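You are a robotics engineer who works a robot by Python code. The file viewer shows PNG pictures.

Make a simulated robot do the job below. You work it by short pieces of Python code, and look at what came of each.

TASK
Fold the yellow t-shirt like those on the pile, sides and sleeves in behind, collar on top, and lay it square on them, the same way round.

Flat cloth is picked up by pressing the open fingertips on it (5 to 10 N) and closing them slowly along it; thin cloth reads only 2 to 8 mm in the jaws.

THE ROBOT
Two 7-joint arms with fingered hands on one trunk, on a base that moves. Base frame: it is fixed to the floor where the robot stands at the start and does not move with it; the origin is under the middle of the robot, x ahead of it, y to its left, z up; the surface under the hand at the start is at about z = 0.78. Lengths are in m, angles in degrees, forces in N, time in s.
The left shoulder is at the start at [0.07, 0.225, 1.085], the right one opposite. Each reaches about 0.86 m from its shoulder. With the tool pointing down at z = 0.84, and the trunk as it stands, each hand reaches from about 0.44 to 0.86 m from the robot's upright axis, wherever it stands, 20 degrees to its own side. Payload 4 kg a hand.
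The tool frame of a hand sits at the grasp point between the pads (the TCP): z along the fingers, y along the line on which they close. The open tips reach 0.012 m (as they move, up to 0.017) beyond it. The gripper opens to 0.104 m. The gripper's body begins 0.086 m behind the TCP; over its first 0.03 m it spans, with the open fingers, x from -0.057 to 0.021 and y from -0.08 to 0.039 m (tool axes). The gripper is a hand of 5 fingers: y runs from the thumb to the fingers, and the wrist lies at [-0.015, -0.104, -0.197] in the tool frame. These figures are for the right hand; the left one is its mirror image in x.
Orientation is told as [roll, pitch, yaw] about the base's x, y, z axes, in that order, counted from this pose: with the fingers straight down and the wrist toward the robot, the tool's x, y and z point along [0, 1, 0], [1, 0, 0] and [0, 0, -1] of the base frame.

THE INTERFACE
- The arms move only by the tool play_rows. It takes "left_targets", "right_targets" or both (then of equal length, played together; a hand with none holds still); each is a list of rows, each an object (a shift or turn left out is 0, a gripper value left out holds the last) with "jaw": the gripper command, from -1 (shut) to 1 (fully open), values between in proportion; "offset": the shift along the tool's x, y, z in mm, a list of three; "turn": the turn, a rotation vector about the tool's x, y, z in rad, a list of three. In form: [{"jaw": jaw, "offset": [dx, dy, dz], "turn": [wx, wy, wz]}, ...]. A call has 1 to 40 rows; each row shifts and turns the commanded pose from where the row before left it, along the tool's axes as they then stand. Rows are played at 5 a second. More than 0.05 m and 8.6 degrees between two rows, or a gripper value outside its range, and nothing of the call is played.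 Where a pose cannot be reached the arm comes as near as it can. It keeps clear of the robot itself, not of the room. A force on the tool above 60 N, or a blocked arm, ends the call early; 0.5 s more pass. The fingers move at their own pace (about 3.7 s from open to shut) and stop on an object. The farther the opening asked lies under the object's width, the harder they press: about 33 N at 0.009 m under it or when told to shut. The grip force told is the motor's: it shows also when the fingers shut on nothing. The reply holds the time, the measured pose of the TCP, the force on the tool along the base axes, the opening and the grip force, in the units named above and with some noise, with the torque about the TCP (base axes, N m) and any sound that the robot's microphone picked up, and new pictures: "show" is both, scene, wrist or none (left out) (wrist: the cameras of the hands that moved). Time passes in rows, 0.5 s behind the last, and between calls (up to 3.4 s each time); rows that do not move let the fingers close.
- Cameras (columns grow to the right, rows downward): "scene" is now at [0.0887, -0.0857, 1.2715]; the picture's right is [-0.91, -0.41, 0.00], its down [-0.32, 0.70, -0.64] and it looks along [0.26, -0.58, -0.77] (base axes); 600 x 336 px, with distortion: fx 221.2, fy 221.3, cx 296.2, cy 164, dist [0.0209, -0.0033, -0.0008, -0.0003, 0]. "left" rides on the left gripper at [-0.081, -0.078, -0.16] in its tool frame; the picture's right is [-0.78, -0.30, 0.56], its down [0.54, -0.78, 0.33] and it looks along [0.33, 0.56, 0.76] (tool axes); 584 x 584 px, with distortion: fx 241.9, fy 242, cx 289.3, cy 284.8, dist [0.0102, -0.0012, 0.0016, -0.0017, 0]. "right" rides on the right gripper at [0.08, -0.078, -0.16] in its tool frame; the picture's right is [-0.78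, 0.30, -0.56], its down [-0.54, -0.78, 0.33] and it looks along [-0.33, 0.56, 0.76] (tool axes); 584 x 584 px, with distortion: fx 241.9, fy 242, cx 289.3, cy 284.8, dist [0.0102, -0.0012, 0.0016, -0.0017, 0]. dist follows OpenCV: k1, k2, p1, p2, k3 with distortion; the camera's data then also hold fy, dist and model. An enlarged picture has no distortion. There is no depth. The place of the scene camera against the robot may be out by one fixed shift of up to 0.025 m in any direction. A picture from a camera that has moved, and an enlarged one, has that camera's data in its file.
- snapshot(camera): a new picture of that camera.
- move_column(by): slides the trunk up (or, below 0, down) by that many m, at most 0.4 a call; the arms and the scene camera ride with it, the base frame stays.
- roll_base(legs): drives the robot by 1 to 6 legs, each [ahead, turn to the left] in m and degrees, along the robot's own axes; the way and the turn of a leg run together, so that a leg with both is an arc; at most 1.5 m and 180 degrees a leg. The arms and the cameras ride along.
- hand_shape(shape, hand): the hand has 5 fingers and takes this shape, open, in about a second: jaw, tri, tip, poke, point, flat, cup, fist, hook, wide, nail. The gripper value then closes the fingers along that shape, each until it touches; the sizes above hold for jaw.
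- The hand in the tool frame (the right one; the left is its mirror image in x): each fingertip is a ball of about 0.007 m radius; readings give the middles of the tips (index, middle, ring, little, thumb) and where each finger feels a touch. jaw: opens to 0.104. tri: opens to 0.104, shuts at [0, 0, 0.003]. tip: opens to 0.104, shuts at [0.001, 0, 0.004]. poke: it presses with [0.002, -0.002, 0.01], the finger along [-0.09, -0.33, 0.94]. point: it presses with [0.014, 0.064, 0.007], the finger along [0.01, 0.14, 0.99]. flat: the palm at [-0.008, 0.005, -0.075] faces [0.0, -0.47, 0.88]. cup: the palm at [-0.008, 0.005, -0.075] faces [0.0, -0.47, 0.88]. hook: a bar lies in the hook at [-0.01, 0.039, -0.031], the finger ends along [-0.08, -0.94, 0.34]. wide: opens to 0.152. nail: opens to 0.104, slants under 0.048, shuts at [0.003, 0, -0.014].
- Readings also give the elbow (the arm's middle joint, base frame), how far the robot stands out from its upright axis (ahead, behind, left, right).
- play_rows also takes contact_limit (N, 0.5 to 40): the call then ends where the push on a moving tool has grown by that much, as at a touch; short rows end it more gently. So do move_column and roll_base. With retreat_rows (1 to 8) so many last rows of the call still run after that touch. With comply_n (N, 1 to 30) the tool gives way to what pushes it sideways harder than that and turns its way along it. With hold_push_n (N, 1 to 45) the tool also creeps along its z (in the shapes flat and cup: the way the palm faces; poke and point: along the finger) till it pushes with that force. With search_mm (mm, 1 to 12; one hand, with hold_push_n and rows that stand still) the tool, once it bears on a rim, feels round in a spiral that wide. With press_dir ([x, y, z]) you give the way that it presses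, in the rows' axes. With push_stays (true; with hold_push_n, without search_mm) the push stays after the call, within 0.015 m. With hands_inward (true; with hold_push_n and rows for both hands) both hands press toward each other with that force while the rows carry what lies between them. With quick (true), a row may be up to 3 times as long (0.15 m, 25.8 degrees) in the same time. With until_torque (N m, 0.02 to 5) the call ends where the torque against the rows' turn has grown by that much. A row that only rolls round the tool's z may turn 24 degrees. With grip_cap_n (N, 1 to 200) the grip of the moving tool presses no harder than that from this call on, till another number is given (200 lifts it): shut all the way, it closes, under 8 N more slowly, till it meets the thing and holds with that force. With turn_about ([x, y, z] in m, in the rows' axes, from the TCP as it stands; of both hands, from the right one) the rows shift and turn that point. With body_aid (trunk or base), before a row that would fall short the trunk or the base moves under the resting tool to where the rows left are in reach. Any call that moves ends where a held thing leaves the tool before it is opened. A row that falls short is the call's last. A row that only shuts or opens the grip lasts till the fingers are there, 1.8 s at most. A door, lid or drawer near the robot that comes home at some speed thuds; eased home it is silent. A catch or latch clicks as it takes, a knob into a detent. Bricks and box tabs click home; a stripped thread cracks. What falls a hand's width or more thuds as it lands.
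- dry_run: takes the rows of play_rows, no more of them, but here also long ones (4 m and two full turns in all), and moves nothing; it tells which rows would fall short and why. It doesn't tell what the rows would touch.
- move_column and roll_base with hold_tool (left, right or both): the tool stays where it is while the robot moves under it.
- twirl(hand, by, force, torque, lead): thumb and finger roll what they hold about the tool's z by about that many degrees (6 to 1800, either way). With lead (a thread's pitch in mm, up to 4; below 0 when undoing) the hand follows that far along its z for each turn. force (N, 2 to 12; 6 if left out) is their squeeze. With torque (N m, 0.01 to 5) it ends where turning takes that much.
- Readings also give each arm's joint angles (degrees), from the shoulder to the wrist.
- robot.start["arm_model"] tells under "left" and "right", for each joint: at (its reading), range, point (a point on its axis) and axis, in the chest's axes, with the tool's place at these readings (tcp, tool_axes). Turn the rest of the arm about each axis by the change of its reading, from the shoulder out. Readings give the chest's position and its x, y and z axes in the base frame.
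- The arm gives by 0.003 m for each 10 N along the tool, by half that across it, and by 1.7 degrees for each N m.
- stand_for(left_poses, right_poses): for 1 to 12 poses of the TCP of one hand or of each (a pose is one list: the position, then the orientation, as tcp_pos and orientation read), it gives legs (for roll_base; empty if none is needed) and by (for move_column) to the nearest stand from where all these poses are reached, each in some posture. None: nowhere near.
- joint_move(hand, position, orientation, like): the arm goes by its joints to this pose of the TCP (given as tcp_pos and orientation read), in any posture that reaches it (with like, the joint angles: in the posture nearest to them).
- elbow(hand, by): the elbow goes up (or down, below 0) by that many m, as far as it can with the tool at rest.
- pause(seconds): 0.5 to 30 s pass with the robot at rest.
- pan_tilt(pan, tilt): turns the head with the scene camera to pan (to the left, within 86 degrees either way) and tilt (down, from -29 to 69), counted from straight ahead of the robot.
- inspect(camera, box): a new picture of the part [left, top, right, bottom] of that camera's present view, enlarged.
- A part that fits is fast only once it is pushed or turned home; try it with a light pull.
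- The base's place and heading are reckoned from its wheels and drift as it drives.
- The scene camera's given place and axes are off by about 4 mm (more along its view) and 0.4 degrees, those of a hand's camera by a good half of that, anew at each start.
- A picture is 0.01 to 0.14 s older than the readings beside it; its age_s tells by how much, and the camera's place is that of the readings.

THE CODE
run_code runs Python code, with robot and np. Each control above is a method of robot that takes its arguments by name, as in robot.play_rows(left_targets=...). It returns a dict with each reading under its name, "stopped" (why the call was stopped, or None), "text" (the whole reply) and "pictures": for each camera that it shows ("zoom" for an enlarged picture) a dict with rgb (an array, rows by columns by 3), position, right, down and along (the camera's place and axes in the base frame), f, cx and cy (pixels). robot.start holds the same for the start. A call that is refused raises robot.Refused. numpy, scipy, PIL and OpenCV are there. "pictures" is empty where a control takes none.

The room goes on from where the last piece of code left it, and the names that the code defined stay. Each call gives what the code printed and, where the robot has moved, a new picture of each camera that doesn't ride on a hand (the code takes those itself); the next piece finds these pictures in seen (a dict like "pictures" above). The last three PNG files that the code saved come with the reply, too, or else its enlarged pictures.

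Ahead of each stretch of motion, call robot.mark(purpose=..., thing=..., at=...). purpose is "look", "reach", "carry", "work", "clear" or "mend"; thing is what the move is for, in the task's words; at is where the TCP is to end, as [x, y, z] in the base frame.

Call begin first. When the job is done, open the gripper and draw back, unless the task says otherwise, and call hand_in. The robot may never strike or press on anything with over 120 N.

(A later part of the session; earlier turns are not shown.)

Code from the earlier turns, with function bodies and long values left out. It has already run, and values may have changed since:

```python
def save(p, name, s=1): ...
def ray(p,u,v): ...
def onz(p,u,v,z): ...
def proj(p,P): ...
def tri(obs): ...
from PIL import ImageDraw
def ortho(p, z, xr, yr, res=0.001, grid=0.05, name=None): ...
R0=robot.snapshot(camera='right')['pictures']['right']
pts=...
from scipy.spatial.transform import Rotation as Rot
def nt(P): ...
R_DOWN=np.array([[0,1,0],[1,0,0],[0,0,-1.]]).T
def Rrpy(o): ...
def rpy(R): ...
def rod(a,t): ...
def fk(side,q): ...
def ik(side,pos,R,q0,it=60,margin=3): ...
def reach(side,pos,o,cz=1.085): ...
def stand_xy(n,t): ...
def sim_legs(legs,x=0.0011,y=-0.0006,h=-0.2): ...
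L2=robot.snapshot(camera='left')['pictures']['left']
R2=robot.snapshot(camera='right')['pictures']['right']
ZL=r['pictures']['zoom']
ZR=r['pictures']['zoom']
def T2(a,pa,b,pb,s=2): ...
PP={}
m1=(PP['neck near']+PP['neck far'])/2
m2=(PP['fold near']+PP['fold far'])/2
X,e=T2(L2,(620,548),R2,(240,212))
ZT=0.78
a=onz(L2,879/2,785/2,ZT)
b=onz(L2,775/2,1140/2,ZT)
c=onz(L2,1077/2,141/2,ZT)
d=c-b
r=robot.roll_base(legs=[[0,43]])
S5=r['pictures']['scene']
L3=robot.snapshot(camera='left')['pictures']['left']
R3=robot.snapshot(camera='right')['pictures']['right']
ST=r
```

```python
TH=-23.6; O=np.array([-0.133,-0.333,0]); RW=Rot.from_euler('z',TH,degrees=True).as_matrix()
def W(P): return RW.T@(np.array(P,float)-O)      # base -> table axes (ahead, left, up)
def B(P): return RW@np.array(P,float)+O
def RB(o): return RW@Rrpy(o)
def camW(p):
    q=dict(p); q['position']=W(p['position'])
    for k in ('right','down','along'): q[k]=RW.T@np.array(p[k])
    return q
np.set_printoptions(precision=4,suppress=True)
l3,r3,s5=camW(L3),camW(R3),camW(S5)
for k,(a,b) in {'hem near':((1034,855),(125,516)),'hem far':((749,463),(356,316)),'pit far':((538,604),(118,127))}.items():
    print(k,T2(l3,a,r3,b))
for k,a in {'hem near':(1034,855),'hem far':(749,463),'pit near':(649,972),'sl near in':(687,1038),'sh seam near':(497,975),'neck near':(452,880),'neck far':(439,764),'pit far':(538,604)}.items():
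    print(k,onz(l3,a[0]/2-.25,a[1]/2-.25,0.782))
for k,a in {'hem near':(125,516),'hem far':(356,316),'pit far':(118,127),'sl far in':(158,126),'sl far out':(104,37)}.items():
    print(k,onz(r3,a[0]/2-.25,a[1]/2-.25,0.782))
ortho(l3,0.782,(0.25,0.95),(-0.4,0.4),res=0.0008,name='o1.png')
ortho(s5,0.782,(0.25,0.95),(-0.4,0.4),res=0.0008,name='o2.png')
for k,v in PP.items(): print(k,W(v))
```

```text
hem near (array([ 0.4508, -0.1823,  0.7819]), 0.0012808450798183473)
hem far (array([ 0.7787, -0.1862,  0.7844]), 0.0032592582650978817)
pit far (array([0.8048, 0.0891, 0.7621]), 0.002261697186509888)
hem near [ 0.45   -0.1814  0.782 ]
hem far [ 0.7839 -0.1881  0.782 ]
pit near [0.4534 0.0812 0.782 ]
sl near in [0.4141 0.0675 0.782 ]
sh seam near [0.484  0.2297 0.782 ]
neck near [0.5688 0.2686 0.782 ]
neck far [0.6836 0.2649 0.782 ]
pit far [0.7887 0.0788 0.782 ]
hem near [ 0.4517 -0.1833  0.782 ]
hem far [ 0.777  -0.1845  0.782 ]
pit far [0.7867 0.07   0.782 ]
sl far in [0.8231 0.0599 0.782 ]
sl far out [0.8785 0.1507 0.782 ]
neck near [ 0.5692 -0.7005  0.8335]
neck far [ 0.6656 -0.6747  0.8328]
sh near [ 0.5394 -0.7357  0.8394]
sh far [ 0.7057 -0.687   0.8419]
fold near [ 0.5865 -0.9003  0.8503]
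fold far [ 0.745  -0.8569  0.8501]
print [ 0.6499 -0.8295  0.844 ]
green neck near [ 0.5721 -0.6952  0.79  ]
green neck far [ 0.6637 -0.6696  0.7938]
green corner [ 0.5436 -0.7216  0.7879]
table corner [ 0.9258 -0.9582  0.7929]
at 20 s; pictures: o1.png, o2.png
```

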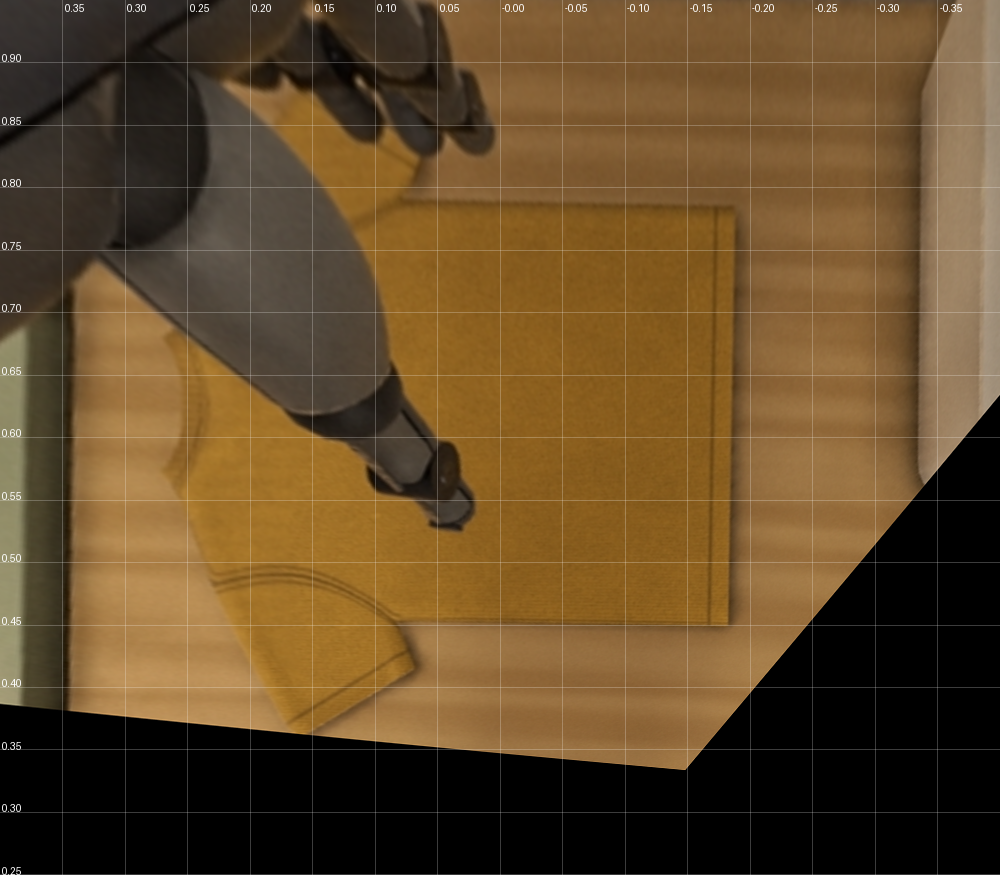

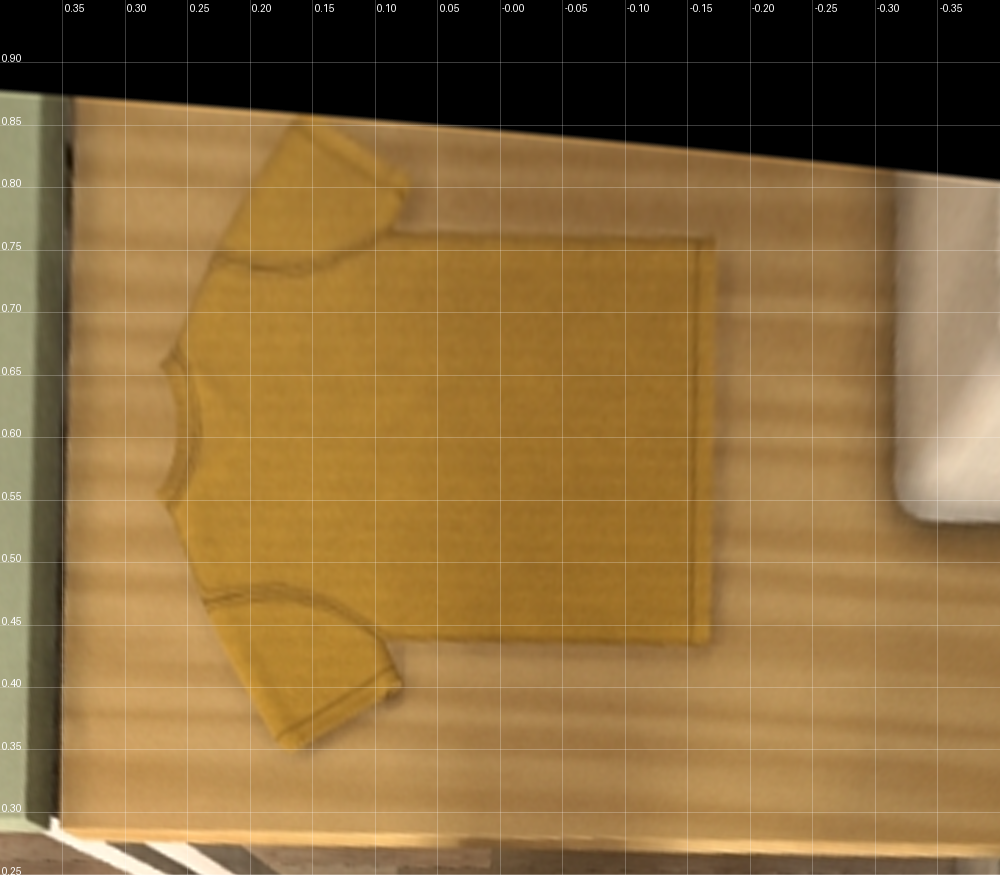

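```python
from scipy.spatial.transform import Slerp
def upd(r):
    global ST
    ST=r; return r
def pose(side):
    return W(ST[side+'_tcp_pos']), RW.T@Rrpy(ST[side+'_orientation'])
def show(r=None):
    r=r or ST
    print('t',r['time_s'],'stopped',r['stopped'])
    for s in ('left','right'):
        print(s,'pos',W(r[s+'_tcp_pos']),'rpy',np.round(rpy(RW.T@Rrpy(r[s+'_orientation'])),1),'F',np.round(RW.T@np.array(r[s+'_force']),1),'w',r[s+'_width'],'gf',r[s+'_finger_force'],'q',r[s+'_joint angles'],'elb',np.round(W(r[s+'_elbow']),3))
    tail=r['text'].split('head pan')[-1].split('\n')[1:]
    print(' | '.join(tail))
def toR(o): 
    o=np.array(o,float); return o if o.shape==(3,3) else Rrpy(o)
def rows_from(side,path,start=None):
    # path: list of (pos, R or rpy, jaw or None) in table axes, one for each row
    p,R=start if start is not None else pose(side); out=[]
    for P,o,j in path:
        R2=toR(o); P=np.array(P,float)
        row={'offset':[float(x) for x in R.T@(P-p)*1000],'turn':[float(x) for x in Rot.from_matrix(R.T@R2).as_rotvec()]}
        if j is not None: row['jaw']=float(np.clip(j,-1,1))
        out.append(row); p,R=P,R2
    return out
def jw(w): return w/0.104*2-1
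def ease(s): return s*s*(3-2*s)*0.6+0.4*s
def curve(side,pts_,o,n,jaw=None,start=None,oris=None):
    # Bezier from the present pose over control points, eased
    from math import comb
    p,R=start if start is not None else pose(side)
    C=[p]+[np.array(x,float) for x in pts_]; k=len(C)-1
    u=np.linspace(0,1,200); Q=sum(comb(k,i)*((1-u)**(k-i)*u**i)[:,None]*C[i] for i in range(k+1))
    L=np.r_[0,np.cumsum(np.linalg.norm(np.diff(Q,axis=0),axis=1)+1e-9)]; L/=L[-1]
    sl=Slerp([0,1],Rot.from_matrix([R,toR(o)])); out=[]
    for i in range(1,n+1):
        s=min(1,ease(i/n)); out.append((np.array([np.interp(s,L,Q[:,d]) for d in range(3)]),sl(s).as_matrix(),jaw))
    return out
def play(left=None,right=None,dry=False,**kw):
    a={}
    if left is not None: a['left_targets']=rows_from('left',left)
    if right is not None: a['right_targets']=rows_from('right',right)
    if dry:
        r=robot.dry_run(**a); print(r['text']); return r
    r=upd(robot.play_rows(**a,**kw)); show(r); return r
def mark(purpose,thing,at): robot.mark(purpose=purpose,thing=thing,at=[float(x) for x in B(at)])
def snap(c,name=None,s=2):
    p=robot.snapshot(camera=c)['pictures'][c]
    if name: save(p,name,s)
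    return camW(p)
def zoom(c,box,name=None,s=1):
    p=robot.inspect(camera=c,box=[int(x) for x in box])['pictures']['zoom']
    if name: save(p,name,s)
    return camW(p)
show()
pl=curve('left',[[0.43,0.15,0.95],[0.413,0.15,0.825]],[0,0,0],14,jw(0.046))
pr=curve('right',[[0.47,-0.17,1.0],[0.480,-0.158,0.825]],[0,0,0],14,jw(0.032))
play(pl+[([0.413,0.15,0.79],[0,0,0],None)],pr+[([0.48,-0.158,0.79],[0,0,0],None)],dry=True)
```

```text
t 20.3 stopped None
left pos [ 0.5764 -0.0801  1.0281] rpy [ 0.   0.1 -0.4] F [-0.6 -1.2  0.3] w 0.1037 gf 0.1 q [96.4, 3.1, -72.9, 80.7, 57.1, -98.1, 70.5] elb [0.398 0.222 1.128]
right pos [ 0.3877 -0.4336  1.0966] rpy [-0.  -0.1 -0.1] F [ 0.6 -0.5 -1.6] w 0.1037 gf 0.0 q [37.7, 117.7, -13.8, 116.0, 111.1, -67.3, 18.0] elb [-0.009 -0.519  1.215]
stops so far: 1
every row is in reach
left fingertips at the last pose, as now bent (base frame): [[0.356, -0.39, 0.787], [0.364, -0.374, 0.786], [0.372, -0.359, 0.79], [0.375, -0.344, 0.809], [0.252, -0.337, 0.787]]
right fingertips at the last pose, as now bent (base frame): [[0.299, -0.687, 0.787], [0.293, -0.703, 0.786], [0.287, -0.719, 0.79], [0.279, -0.732, 0.809], [0.19, -0.646, 0.788]]
at 20 s; pictures: scene
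```

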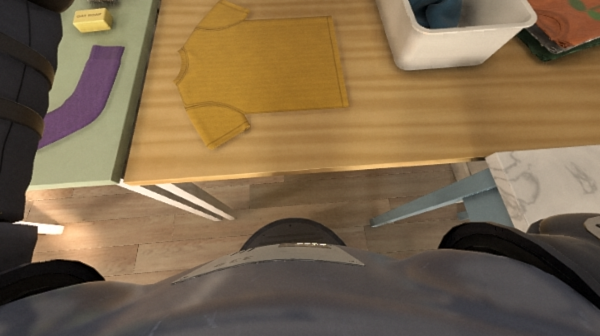

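```python
mark('reach','near side of the yellow t-shirt',[0.413,0.15,0.825])
play(pl,pr)
l4=snap('left','l1.png'); r4=snap('right','r1.png')
print(ST['left_fingertips'],ST['right_fingertips'])
```

```text
t 23.5 stopped None
left pos [0.4135 0.1501 0.8241] rpy [-0.1 -0.1  0.2] F [-0.  -2.7  0.1] w 0.0462 gf 0.0 q [71.0, 52.7, -85.5, 140.9, 37.4, -90.3, 87.1] elb [0.277 0.475 1.015]
right pos [ 0.4799 -0.1571  0.8245] rpy [-0.2  0.   0.1] F [-0.1 -0.9 -2.1] w 0.032 gf 0.0 q [-59.8, 143.7, 41.2, 127.9, 46.9, -55.3, 107.7] elb [ 0.311 -0.411  1.209]
stops so far: 1
[[-0.0057, 0.0296, 0.0042], [0.0111, 0.0298, 0.0046], [0.0271, 0.0309, 0.0005], [0.0437, 0.0329, -0.0114], [0.0004, -0.0308, 0.0031]] [[0.0058, 0.0238, 0.0037], [-0.0105, 0.0235, 0.0044], [-0.0274, 0.0236, -0.0003], [-0.0414, 0.0257, -0.0121], [-0.0003, -0.0239, 0.0034]]
at 23 s; pictures: scene, l1.png, r1.png
```

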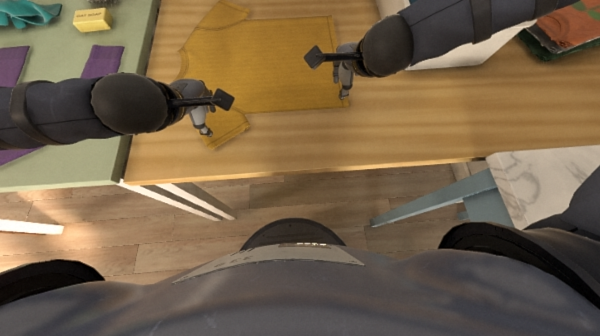

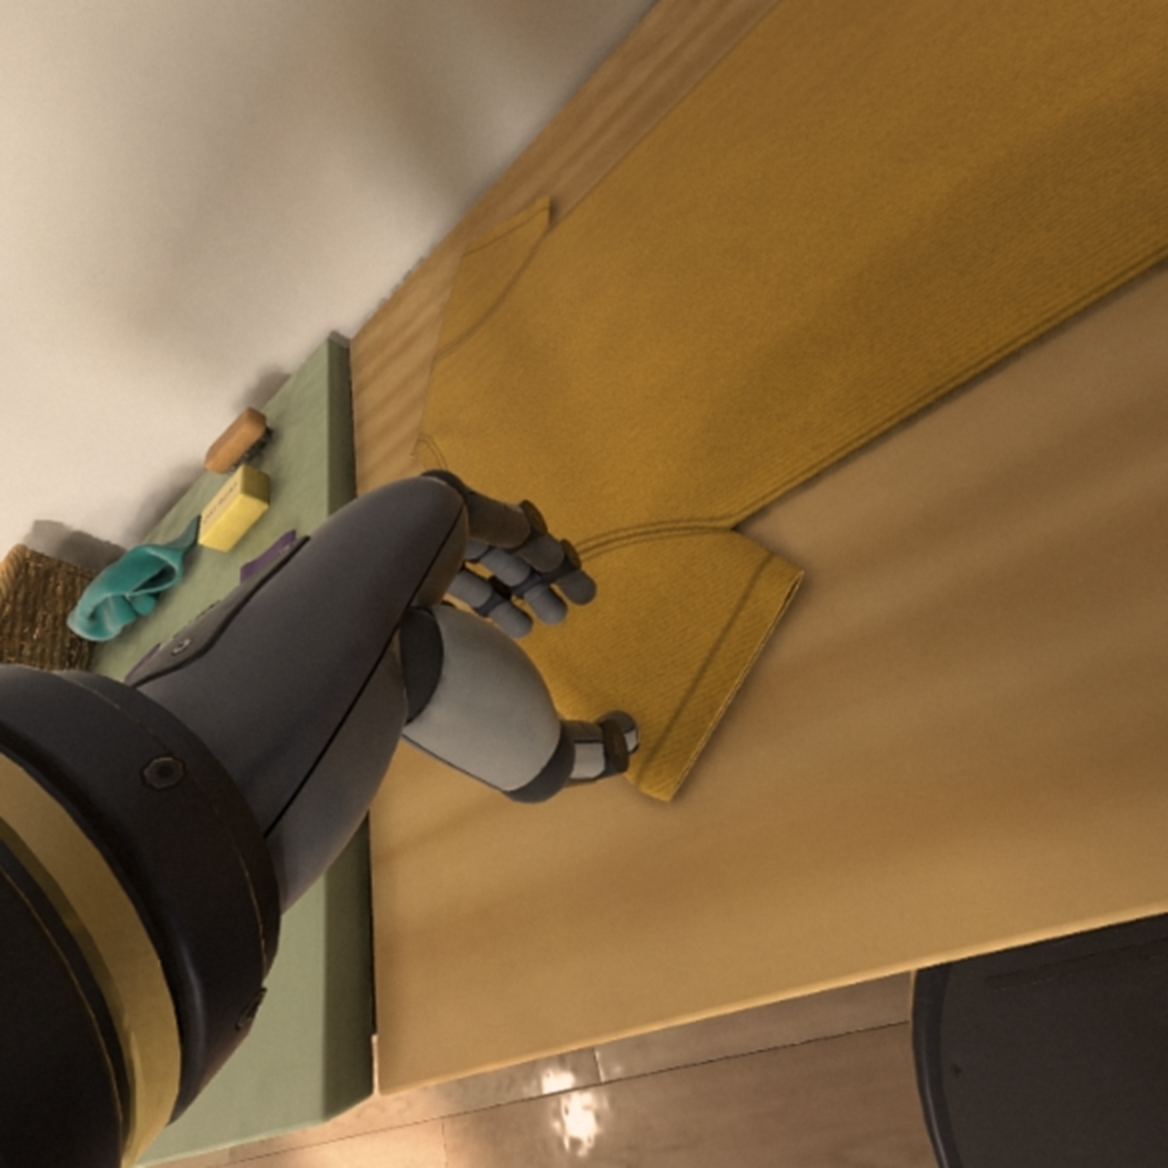

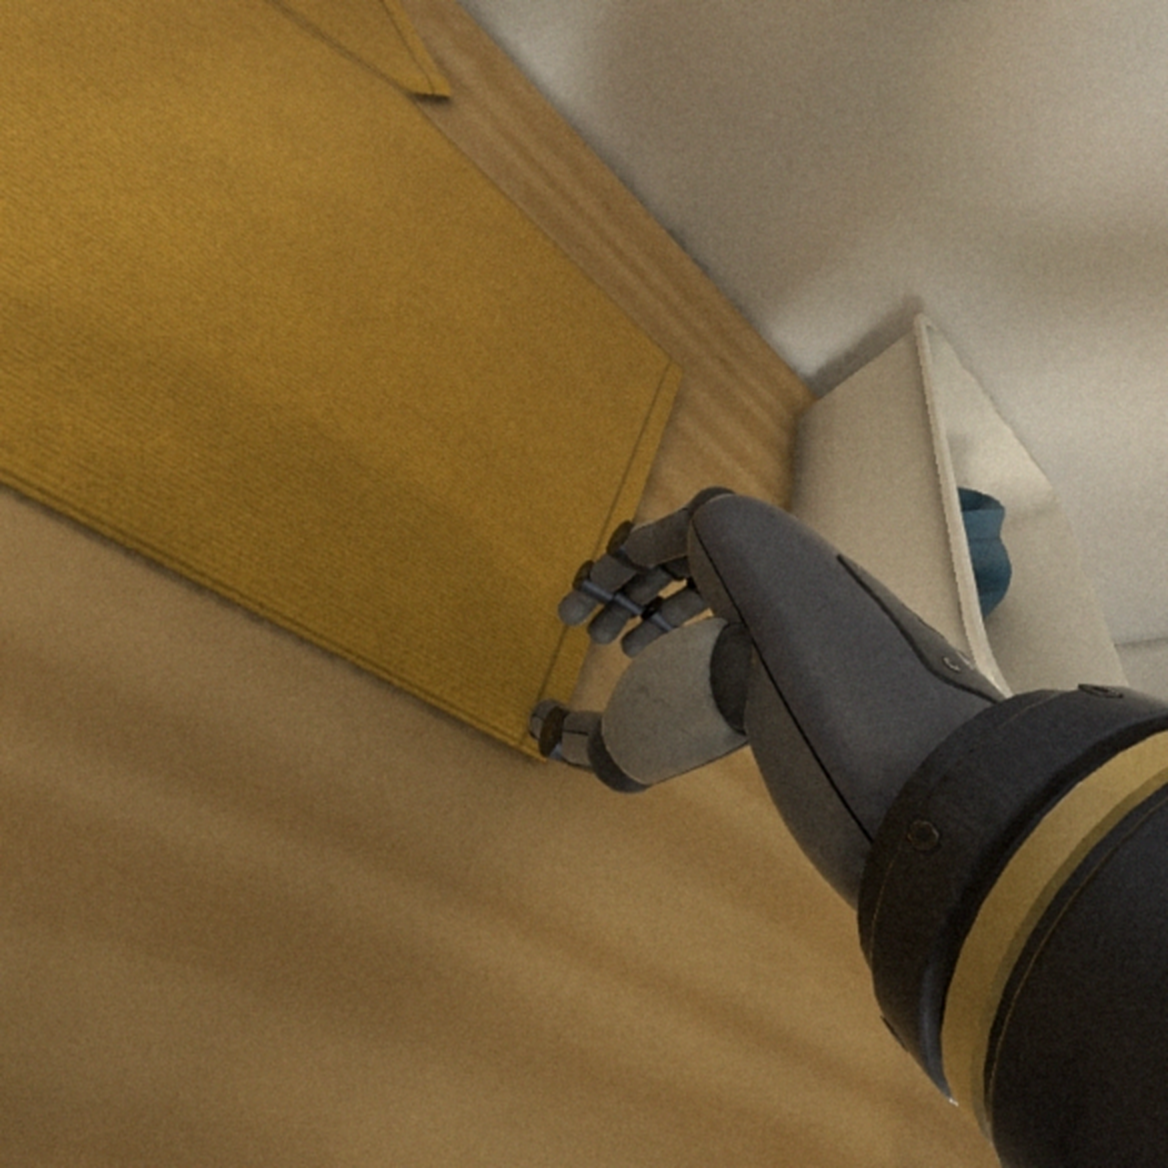

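```python
def tips(side):
    p,R=pose(side); return p+np.array(ST[side+'_fingertips'])@R.T
def orthom(p,z,xr,yr,res,name,marks=(),grid=0.02):
    I=ortho(p,z,xr,yr,res=res,grid=grid); d=ImageDraw.Draw(I)
    for m in marks:
        r=(xr[1]-m[0])/res; c=(yr[1]-m[1])/res; k=0.007/res
        d.ellipse([c-k,r-k,c+k,r+k],outline=(255,0,0))
    I.save(name)
orthom(l4,0.783,(0.32,0.6),(0.0,0.3),0.0004,'o1.png',tips('left'))
orthom(r4,0.783,(0.38,0.62),(-0.25,0.0),0.0004,'o2.png',tips('right'))
print('hem near',T2(l3,(1034,855),r4,(548,763)), T2(r3,(125,516),r4,(548,763)))
print('sleeve in',T2(l3,(687,1038),l4,(805,573)),'pit',T2(l3,(649,972),l4,(734,528)))
print('hem far',T2(r3,(356,316),r4,(684,372)), 'far sleeve in',T2(l4,(551,197),r4,(451,97)))
for z in (0.2,0.25,0.3): print(onz(l4,583,583,z), onz(l4,457,510,z))
pr=[([0.48,-0.158,0.79],[0,0,0],None),([0.5,-0.158,0.81],[0,0,0],None),([0.53,-0.158,0.83],[0,0,0],None),([0.56,-0.158,0.82],[0,5,0],None),([0.58,-0.158,0.80],[0,12,0],None),([0.6,-0.158,0.8],[0,20,0],None)]
play(None,pr,dry=True)
```

```text
hem near (array([ 0.4502, -0.1814,  0.7878]), 0.0005377786974198119) (array([ 0.451 , -0.184 ,  0.7838]), 0.000177612646507981)
sleeve in (array([0.4152, 0.0651, 0.7866]), 0.0001921166524491274) pit (array([0.453 , 0.0795, 0.7832]), 0.0010200276735325196)
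hem far (array([ 0.7709, -0.1871,  0.7867]), 0.0012453190183425353) far sleeve in (array([0.8236, 0.057 , 0.7853]), 0.0017368309531753713)
[0.0222 0.0893 0.2   ] [0.1415 0.2257 0.2   ]
[0.0422 0.0881 0.25  ] [0.1539 0.2157 0.25  ]
[0.0621 0.0869 0.3   ] [0.1663 0.2058 0.3   ]
right hand would fall short: row 5, 6 (row 5: joint 1, 2 at its end (1 is at the shoulder); short by 0.023 m and 6.0 degrees; another posture of the arm reaches the last pose; with body_aid the robot looks for a place from which the rows are in reach)
right fingertips at the last pose, as now bent (base frame): [[0.374, -0.721, 0.789], [0.368, -0.737, 0.789], [0.363, -0.752, 0.793], [0.363, -0.769, 0.803], [0.332, -0.709, 0.806]]
at 23 s; pictures: scene, o1.png, o2.png
```

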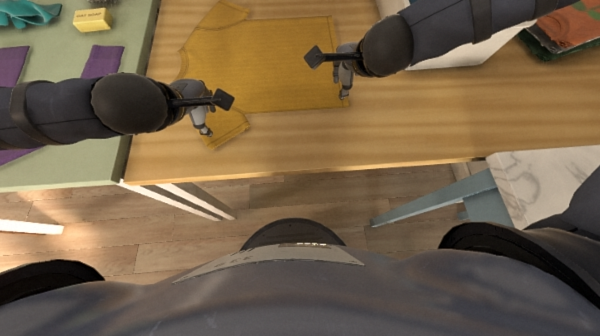

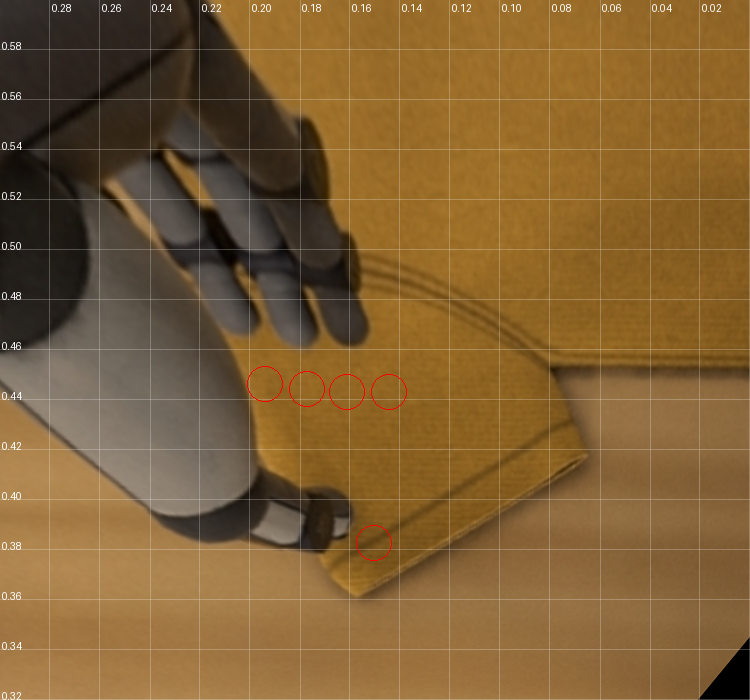

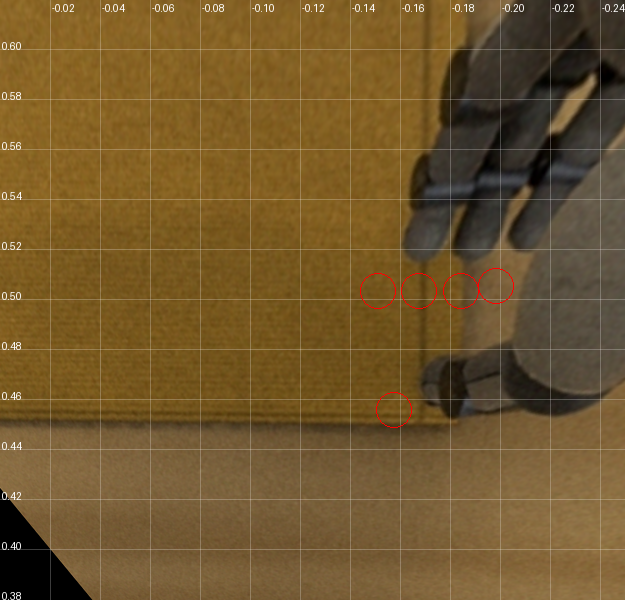

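```python
def chest():
    return W(ST['chest position']), RW.T@np.array(ST['chest axes']).T
def ikW(side,pos,o,q0,ch=None):
    c,Rc=ch if ch is not None else chest()
    return ik(side,Rc.T@(np.array(pos)-c),Rc.T@toR(o),q0)
def fkW(side,q,ch=None):
    c,Rc=ch if ch is not None else chest()
    p,R,P,A=fk(side,q); return c+Rc@p,Rc@R,c+P@Rc.T
print(chest())
q0=np.array(ST['right_joint angles']); print(fkW('right',q0)[0])
for zs in (0.825,0.88):
  qa,e=ikW('right',[0.48,-0.158,zs],[0,0,0],q0)
  for seed in ([35,35,-45,127,20,-95,55],[70,55,-85,127,40,-85,80],[100,45,-120,127,45,-70,100]):
    qb,e=ikW('right',[0.48,-0.158,zs],[0,0,0],seed)
    print(zs,np.round(qa),np.round(qb),e)
    print([np.round(fkW('right',qa+(qb-qa)*s)[0],2).tolist() for s in np.linspace(0,1,7)])
```

```text
(array([0.0001, 0.0004, 1.0843]), array([[ 1.    ,  0.0061,  0.0003],
       [-0.0061,  1.    ,  0.    ],
       [-0.0003,  0.    ,  1.    ]]))
[ 0.4795 -0.1573  0.8243]
0.825 [-60. 143.  41. 128.  47. -55. 108.] [  37.   37.  -42.  128.   27. -100.   53.] 8.005111876820002e-06
[[0.48, -0.16, 0.83], [0.51, -0.33, 0.88], [0.47, -0.44, 0.89], [0.44, -0.47, 0.85], [0.44, -0.41, 0.8], [0.46, -0.3, 0.79], [0.48, -0.16, 0.83]]
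0.825 [-60. 143.  41. 128.  47. -55. 108.] [ 72.  51. -83. 128.  41. -83.  78.] 1.7900728553372645e-05
[[0.48, -0.16, 0.83], [0.5, -0.34, 0.88], [0.46, -0.45, 0.89], [0.43, -0.45, 0.84], [0.45, -0.38, 0.8], [0.47, -0.26, 0.8], [0.48, -0.16, 0.83]]
0.825 [-60. 143.  41. 128.  47. -55. 108.] [ 104.   47. -119.  128.   46.  -67.   95.] 1.7002105829792535e-05
[[0.48, -0.16, 0.83], [0.5, -0.36, 0.89], [0.45, -0.46, 0.88], [0.44, -0.42, 0.82], [0.46, -0.3, 0.8], [0.47, -0.19, 0.8], [0.48, -0.16, 0.83]]
0.88 [-50. 142.  42. 129.  59. -54. 101.] [  44.   35.  -38.  129.   34. -109.   52.] 0.0001393287424740425
[[0.48, -0.16, 0.88], [0.5, -0.32, 0.93], [0.47, -0.42, 0.93], [0.45, -0.44, 0.89], [0.45, -0.39, 0.85], [0.47, -0.28, 0.84], [0.48, -0.16, 0.88]]
0.88 [-50. 142.  42. 129.  59. -54. 101.] [ 78.  51. -78. 129.  50. -88.  76.] 0.00016425998999015755
[[0.48, -0.16, 0.88], [0.5, -0.33, 0.93], [0.46, -0.42, 0.93], [0.44, -0.43, 0.89], [0.46, -0.35, 0.86], [0.47, -0.25, 0.86], [0.48, -0.16, 0.88]]
0.88 [-50. 142.  42. 129.  59. -54. 101.] [ 111.   48. -115.  129.   56.  -69.   90.] 0.00020528057690114335
[[0.48, -0.16, 0.88], [0.49, -0.34, 0.94], [0.46, -0.43, 0.93], [0.45, -0.39, 0.88], [0.47, -0.28, 0.86], [0.48, -0.18, 0.87], [0.48, -0.16, 0.88]]
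at 23 s; pictures: none, as the robot has not moved
```

```python
for o in ([0,0,0],[0,-8,0],[-8,0,0],[8,0,0]):
    pr=[([0.48,-0.158,0.79],[0,0,0],None),([0.5,-0.158,0.79],[0,0,0],None),([0.51,-0.158,0.815],[0,0,0],None),([0.53,-0.158,0.825],o,None),([0.55,-0.158,0.81],o,None),([0.56,-0.158,0.80],o,None),([0.57,-0.158,0.80],o,None),([0.58,-0.158,0.80],o,None),([0.59,-0.158,0.80],o,None),([0.61,-0.158,0.80],o,None)]
    print(o); play(None,pr,dry=True)
```

```text
[0, 0, 0]
right hand would fall short: row 6, 7, 8, 9, 10 (row 6: joint 1, 2 at its end (1 is at the shoulder); short by 0.005 m and 0.0 degrees; another posture of the arm reaches the last pose; with body_aid the robot looks for a place from which the rows are in reach)
right fingertips at the last pose, as now bent (base frame): [[0.386, -0.726, 0.797], [0.379, -0.742, 0.797], [0.374, -0.757, 0.801], [0.369, -0.772, 0.813], [0.341, -0.713, 0.798]]
[0, -8, 0]
right hand would fall short: row 6, 7, 8, 9, 10 (row 6: joint 1, 2 at its end (1 is at the shoulder); short by 0.007 m and 0.0 degrees; another posture of the arm reaches the last pose; with body_aid the robot looks for a place from which the rows are in reach)
right fingertips at the last pose, as now bent (base frame): [[0.386, -0.726, 0.8], [0.379, -0.742, 0.8], [0.373, -0.757, 0.804], [0.368, -0.771, 0.816], [0.341, -0.713, 0.794]]
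[-8, 0, 0]
right hand would fall short: row 5, 6, 8, 9, 10 (row 5: joint 1, 2 at its end (1 is at the shoulder); short by 0.025 m and 0.0 degrees; another posture of the arm reaches the last pose; with body_aid the robot looks for a place from which the rows are in reach)
right fingertips at the last pose, as now bent (base frame): [[0.386, -0.727, 0.796], [0.379, -0.742, 0.798], [0.374, -0.757, 0.804], [0.37, -0.77, 0.818], [0.34, -0.713, 0.798]]
[8, 0, 0]
right hand would fall short: row 10 (row 10: joint 1, 2 at its end (1 is at the shoulder); short by 0.021 m and 0.0 degrees; another posture of the arm reaches the last pose; with body_aid the robot looks for a place from which the rows are in reach)
right fingertips at the last pose, as now bent (base frame): [[0.386, -0.726, 0.798], [0.379, -0.741, 0.795], [0.374, -0.757, 0.797], [0.369, -0.773, 0.807], [0.341, -0.713, 0.798]]
at 23 s; pictures: scene
```

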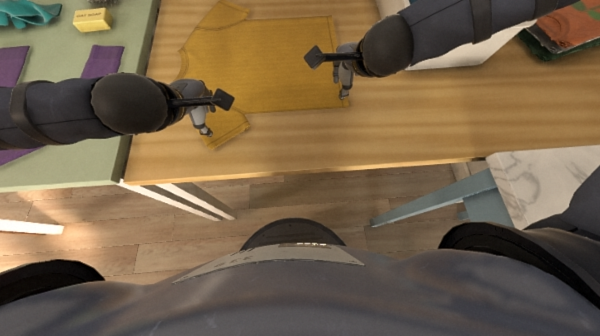

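```python
qa,e=ikW('right',[0.46,-0.158,0.95],[0,0,0],q0)
qb,e=ikW('right',[0.47,-0.158,0.90],[0,0,0],[85,50,-88,129,52,-82,80]); print(qa,qb,e)
print([np.round(fkW('right',qa+(qb-qa)*s)[0],2).tolist() for s in np.linspace(0,1,9)])
print([np.round(fkW('right',qa+(qb-qa)*s)[2][3],2).tolist() for s in np.linspace(0,1,9)])
mark('mend','right arm posture for the near hem corner',[0.47,-0.158,0.90])
play(None,curve('right',[[0.46,-0.158,0.95]],[0,0,0],5))
r=upd(robot.joint_move(hand='right',position=[float(x) for x in B([0.47,-0.158,0.90])],orientation=[0,0,TH],like=[float(x) for x in qb])); show()
```

```text
[-37.6332 140.1551  44.4756 131.8316  74.0052 -55.7401  91.8385] [ 88.8022  51.7513 -85.9063 131.141   55.1767 -85.72    79.5173] 8.558527867019886e-06
[[0.46, -0.16, 0.95], [0.48, -0.28, 0.98], [0.46, -0.36, 0.99], [0.45, -0.4, 0.96], [0.44, -0.38, 0.93], [0.45, -0.34, 0.9], [0.46, -0.27, 0.89], [0.47, -0.2, 0.89], [0.47, -0.16, 0.9]]
[[0.24, -0.43, 1.28], [0.16, -0.48, 1.28], [0.1, -0.51, 1.24], [0.07, -0.54, 1.18], [0.07, -0.55, 1.12], [0.11, -0.55, 1.06], [0.16, -0.54, 1.04], [0.23, -0.51, 1.04], [0.29, -0.47, 1.08]]
t 24.9 stopped None
left pos [0.4136 0.1501 0.8244] rpy [-0.1 -0.1  0.2] F [-1.1 -1.5  0. ] w 0.0462 gf 0.1 q [70.9, 52.7, -85.5, 140.8, 37.3, -90.3, 87.1] elb [0.277 0.475 1.016]
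right pos [ 0.4604 -0.1585  0.9512] rpy [-0.1  0.   0.1] F [ 0.8 -0.5 -0.7] w 0.032 gf 0.1 q [-41.6, 137.2, 49.4, 131.7, 73.3, -60.0, 90.0] elb [ 0.244 -0.439  1.265]
stops so far: 1
t 29.7 stopped None
left pos [0.4136 0.15   0.8246] rpy [-0.1 -0.1  0.1] F [-0.1 -0.7  0.1] w 0.0462 gf 0.0 q [71.2, 52.7, -85.3, 140.9, 37.7, -90.4, 87.1] elb [0.277 0.475 1.015]
right pos [ 0.4699 -0.1582  0.9003] rpy [-0.   0.1  0. ] F [-0.5 -0.  -0.1] w 0.032 gf 0.1 q [86.5, 51.6, -82.9, 131.1, 55.0, -87.2, 78.4] elb [ 0.287 -0.473  1.072]
stops so far: 1
at 30 s; pictures: scene
```

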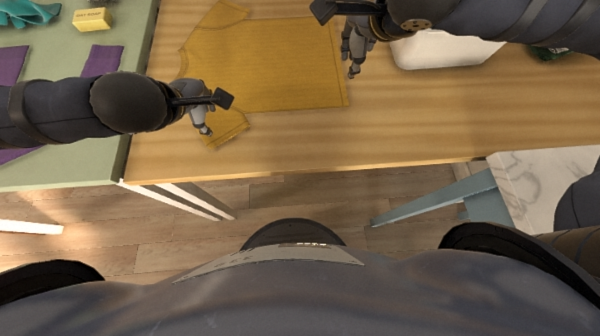

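```python
mark('reach','near side of the yellow t-shirt',[0.413,0.15,0.794])
play(curve('left',[[0.412,0.15,0.800]],[0,0,0],6),curve('right',[[0.479,-0.158,0.85],[0.479,-0.158,0.800]],[0,0,0],6))
def still(n,jaw=None): 
    return [({'jaw':jaw} if jaw is not None else {'offset':[0,0,0]}) for _ in range(n)]
r=upd(robot.play_rows(left_targets=still(7),right_targets=still(7),hold_push_n=6)); print(r['text']); show()
```

```text
t 31.5 stopped None
left pos [0.4113 0.1503 0.7997] rpy [-0.1 -0.1  0.1] F [-0.  -1.4 -0.2] w 0.0462 gf 0.0 q [67.5, 52.7, -87.9, 139.8, 32.1, -88.4, 87.8] elb [0.272 0.474 1.003]
right pos [ 0.4791 -0.1575  0.7995] rpy [0.1 0.1 0. ] F [ 1.  -0.5  0.8] w 0.032 gf 0.0 q [74.8, 50.6, -90.9, 126.7, 38.1, -78.4, 81.8] elb [ 0.284 -0.468  1.026]
stops so far: 1
time_s: 33.4
left_tcp_pos: [0.3046, -0.3605, 0.7934]
left_orientation: [-0.2, -0.4, -23.4]
left_force: [-0.9, -0.3, 6.2]
left_mean force: [-1.13, -0.85, 3.77]
left_ft_torque: [0.21, -0.28, 0.35]
left_width: 0.0446
left_finger_force: 0.1
left_shape: jaw
left_fingertips: [[-0.0057, 0.0296, 0.0042], [0.0111, 0.0298, 0.0046], [0.0271, 0.0309, 0.0005], [0.0437, 0.0329, -0.0114], [0.0004, -0.0308, 0.0031]]
left_joint angles: [66.5, 52.6, -88.4, 139.2, 30.5, -87.7, 88.0]
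left_elbow: [0.305, -0.007, 0.999]
right_tcp_pos: [0.2426, -0.6691, 0.7938]
right_orientation: [0.1, -0.2, -23.6]
right_force: [1.1, -0.3, 5.5]
right_mean force: [0.79, -0.44, 2.35]
right_ft_torque: [-0.02, -0.07, 0.01]
right_width: 0.0301
right_finger_force: 0.0
right_shape: jaw
right_fingertips: [[0.0058, 0.0238, 0.0037], [-0.0105, 0.0235, 0.0044], [-0.0274, 0.0236, -0.0003], [-0.0414, 0.0257, -0.0121], [-0.0003, -0.0239, 0.0034]]
right_joint angles: [73.8, 50.5, -91.2, 126.5, 36.6, -77.9, 82.1]
right_elbow: [-0.061, -0.875, 1.022]
left joints allow a turn about the tool's z of: [260.0, -80.0]
right joints allow a turn about the tool's z of: [90.0, -240.0]
trunk travel left (down, up): [-0.58, 0.36]
robot x, y, heading: [-0.1327, -0.3341, -23.8]
stands out: [0.54, 0.27, 0.54, 0.53]
chest position: [-0.1339, -0.3322, 1.085]
chest axes: [[0.914, -0.4058, 0.001], [0.4058, 0.914, 0.0], [-0.0009, 0.0004, 1.0]]
head pan, tilt: [-5.0, 68.8]
stops so far: 1
t 33.4 stopped None
left pos [0.412  0.15   0.7934] rpy [-0.2 -0.4  0.2] F [-0.7 -0.6  6.2] w 0.0446 gf 0.1 q [66.5, 52.6, -88.4, 139.2, 30.5, -87.7, 88.0] elb [0.271 0.474 0.999]
right pos [ 0.4787 -0.1576  0.7938] rpy [ 0.1 -0.2  0. ] F [1.1 0.2 5.5] w 0.0301 gf 0.0 q [73.8, 50.5, -91.2, 126.5, 36.6, -77.9, 82.1] elb [ 0.283 -0.468  1.022]
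stops so far: 1
at 34 s; pictures: scene
```

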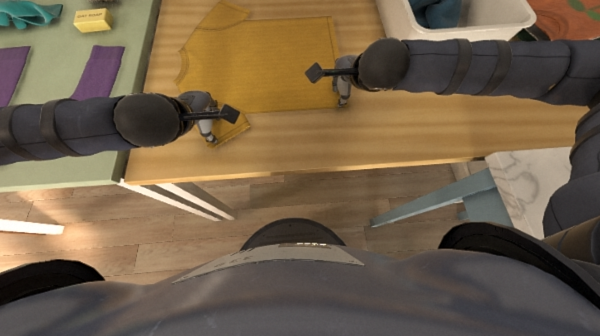

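```python
mark('work','pinch the near side of the yellow t-shirt',[0.432,0.15,0.794])
def pinch_rows(shift,n,tilt=0.0,step=2.8):
    out=[]; left=abs(shift)
    for i in range(n):
        d=min(step,left); left-=d
        row={'jaw':-1,'offset':[0,float(np.sign(shift)*d),0]}
        if i==0 and tilt: row['turn']=[float(np.radians(tilt)),0,0]
        out.append(row)
    return out
print(rpy(R_DOWN@Rot.from_rotvec([np.radians(-1),0,0]).as_matrix()))
r=upd(robot.play_rows(left_targets=pinch_rows(20,11,-0.7),right_targets=pinch_rows(13,11,-0.9),hold_push_n=6)); show()
print(ST['left_fingertips'],ST['right_fingertips']); print([l for l in r['text'].split('\n') if 'touch' in l or 'feel' in l])
l5=zoom('left',[200,230,440,470],'l1.png'); r5=zoom('right',[160,230,400,470],'r1.png')
```

```text
[ 0. -1.  0.]
t 36.3 stopped None
left pos [0.4307 0.1499 0.7936] rpy [ 0.1 -0.8 -0.2] F [-2.3 -0.7  3.8] w 0.0 gf 32.8 q [67.1, 52.0, -87.6, 136.0, 31.4, -85.8, 85.7] elb [0.274 0.471 1.001]
right pos [ 0.4919 -0.158   0.7936] rpy [ 0.1 -1.1 -0.1] F [-1.  -1.1  5.9] w 0.0 gf 33.0 q [73.7, 49.9, -90.9, 124.3, 36.1, -76.8, 81.2] elb [ 0.285 -0.466  1.021]
stops so far: 1
[[-0.007, 0.0047, 0.006], [0.0118, 0.0014, 0.0027], [0.0272, -0.0004, 0.0009], [0.0426, 0.0019, -0.0123], [0.0008, -0.0083, 0.0041]] [[0.0066, 0.0032, 0.0038], [-0.0088, 0.0038, 0.0046], [-0.0274, -0.0001, 0.0006], [-0.0415, 0.0018, -0.0115], [-0.0018, -0.0071, 0.0028]]
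[]
at 36 s; pictures: scene, l1.png, r1.png
```

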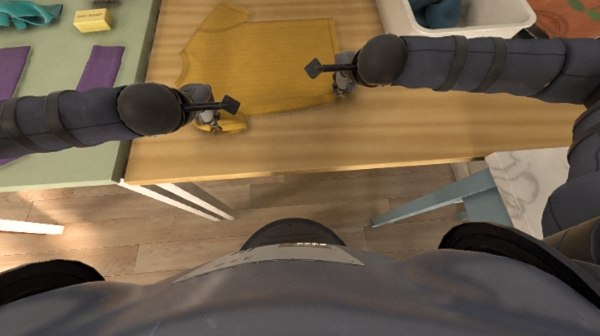

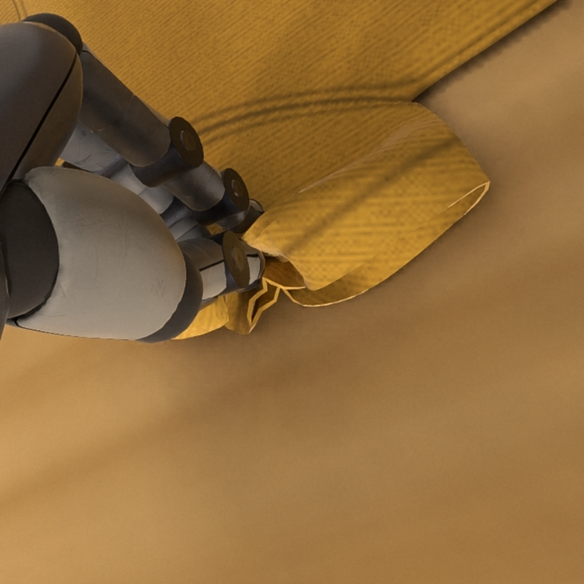

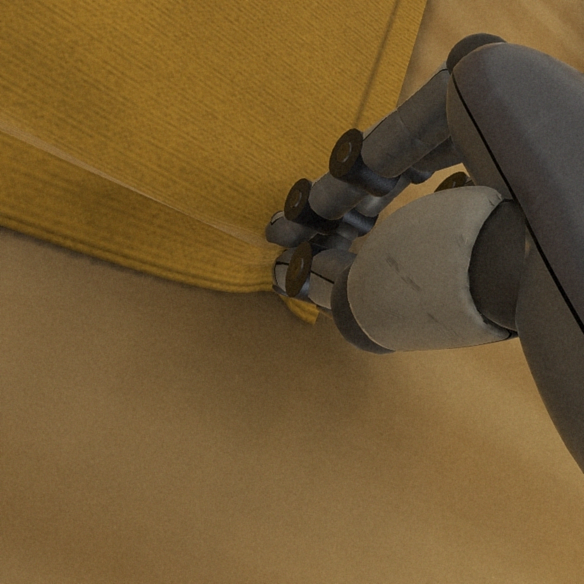

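```python
def arc(p0,a1,h,s0,s1,n,o0=[0,0,0],o1=[0,0,0],z1=None,l1=None):
    out=[]; p0=np.array(p0,float); z1=p0[2] if z1 is None else z1; l1=p0[1] if l1 is None else l1
    sl=Slerp([0,1],Rot.from_matrix([toR(o0),toR(o1)]))
    for i in range(1,n+1):
        s=s0+(s1-s0)*i/n; u=(1-np.cos(np.pi*s))/2
        out.append(([p0[0]+(a1-p0[0])*u,p0[1]+(l1-p0[1])*u,p0[2]+(z1-p0[2])*u+h*np.sin(np.pi*s)],sl(min(1,s)).as_matrix(),None))
    return out
PL0=pose('left')[0]; PR0=pose('right')[0]
mark('work','fold the near side of the yellow t-shirt in',[0.622,0.15,0.805])
play(arc(PL0,0.622,0.065,0,0.5,7,z1=0.805),arc(PR0,0.556,0.022,0,0.5,7,z1=0.803))
l5=snap('left','l1.png'); r5=snap('right','r1.png'); s=zoom('scene',[150,0,400,140],'s1.png',2)
```

```text
t 38.2 stopped None
left pos [0.5279 0.1507 0.8619] rpy [0.1 0.2 0.3] F [-0.5 -0.6 -0.6] w 0.0 gf 33.2 q [77.5, 47.0, -80.0, 119.2, 47.9, -83.3, 72.4] elb [0.307 0.452 1.036]
right pos [ 0.5248 -0.1575  0.8167] rpy [-0.1  0.2 -0.1] F [-0.1 -1.  -1. ] w 0.0 gf 32.9 q [77.1, 47.7, -88.1, 118.2, 43.2, -76.4, 75.6] elb [ 0.298 -0.457  1.033]
stops so far: 1
at 39 s; pictures: scene, l1.png, r1.png, s1.png
```

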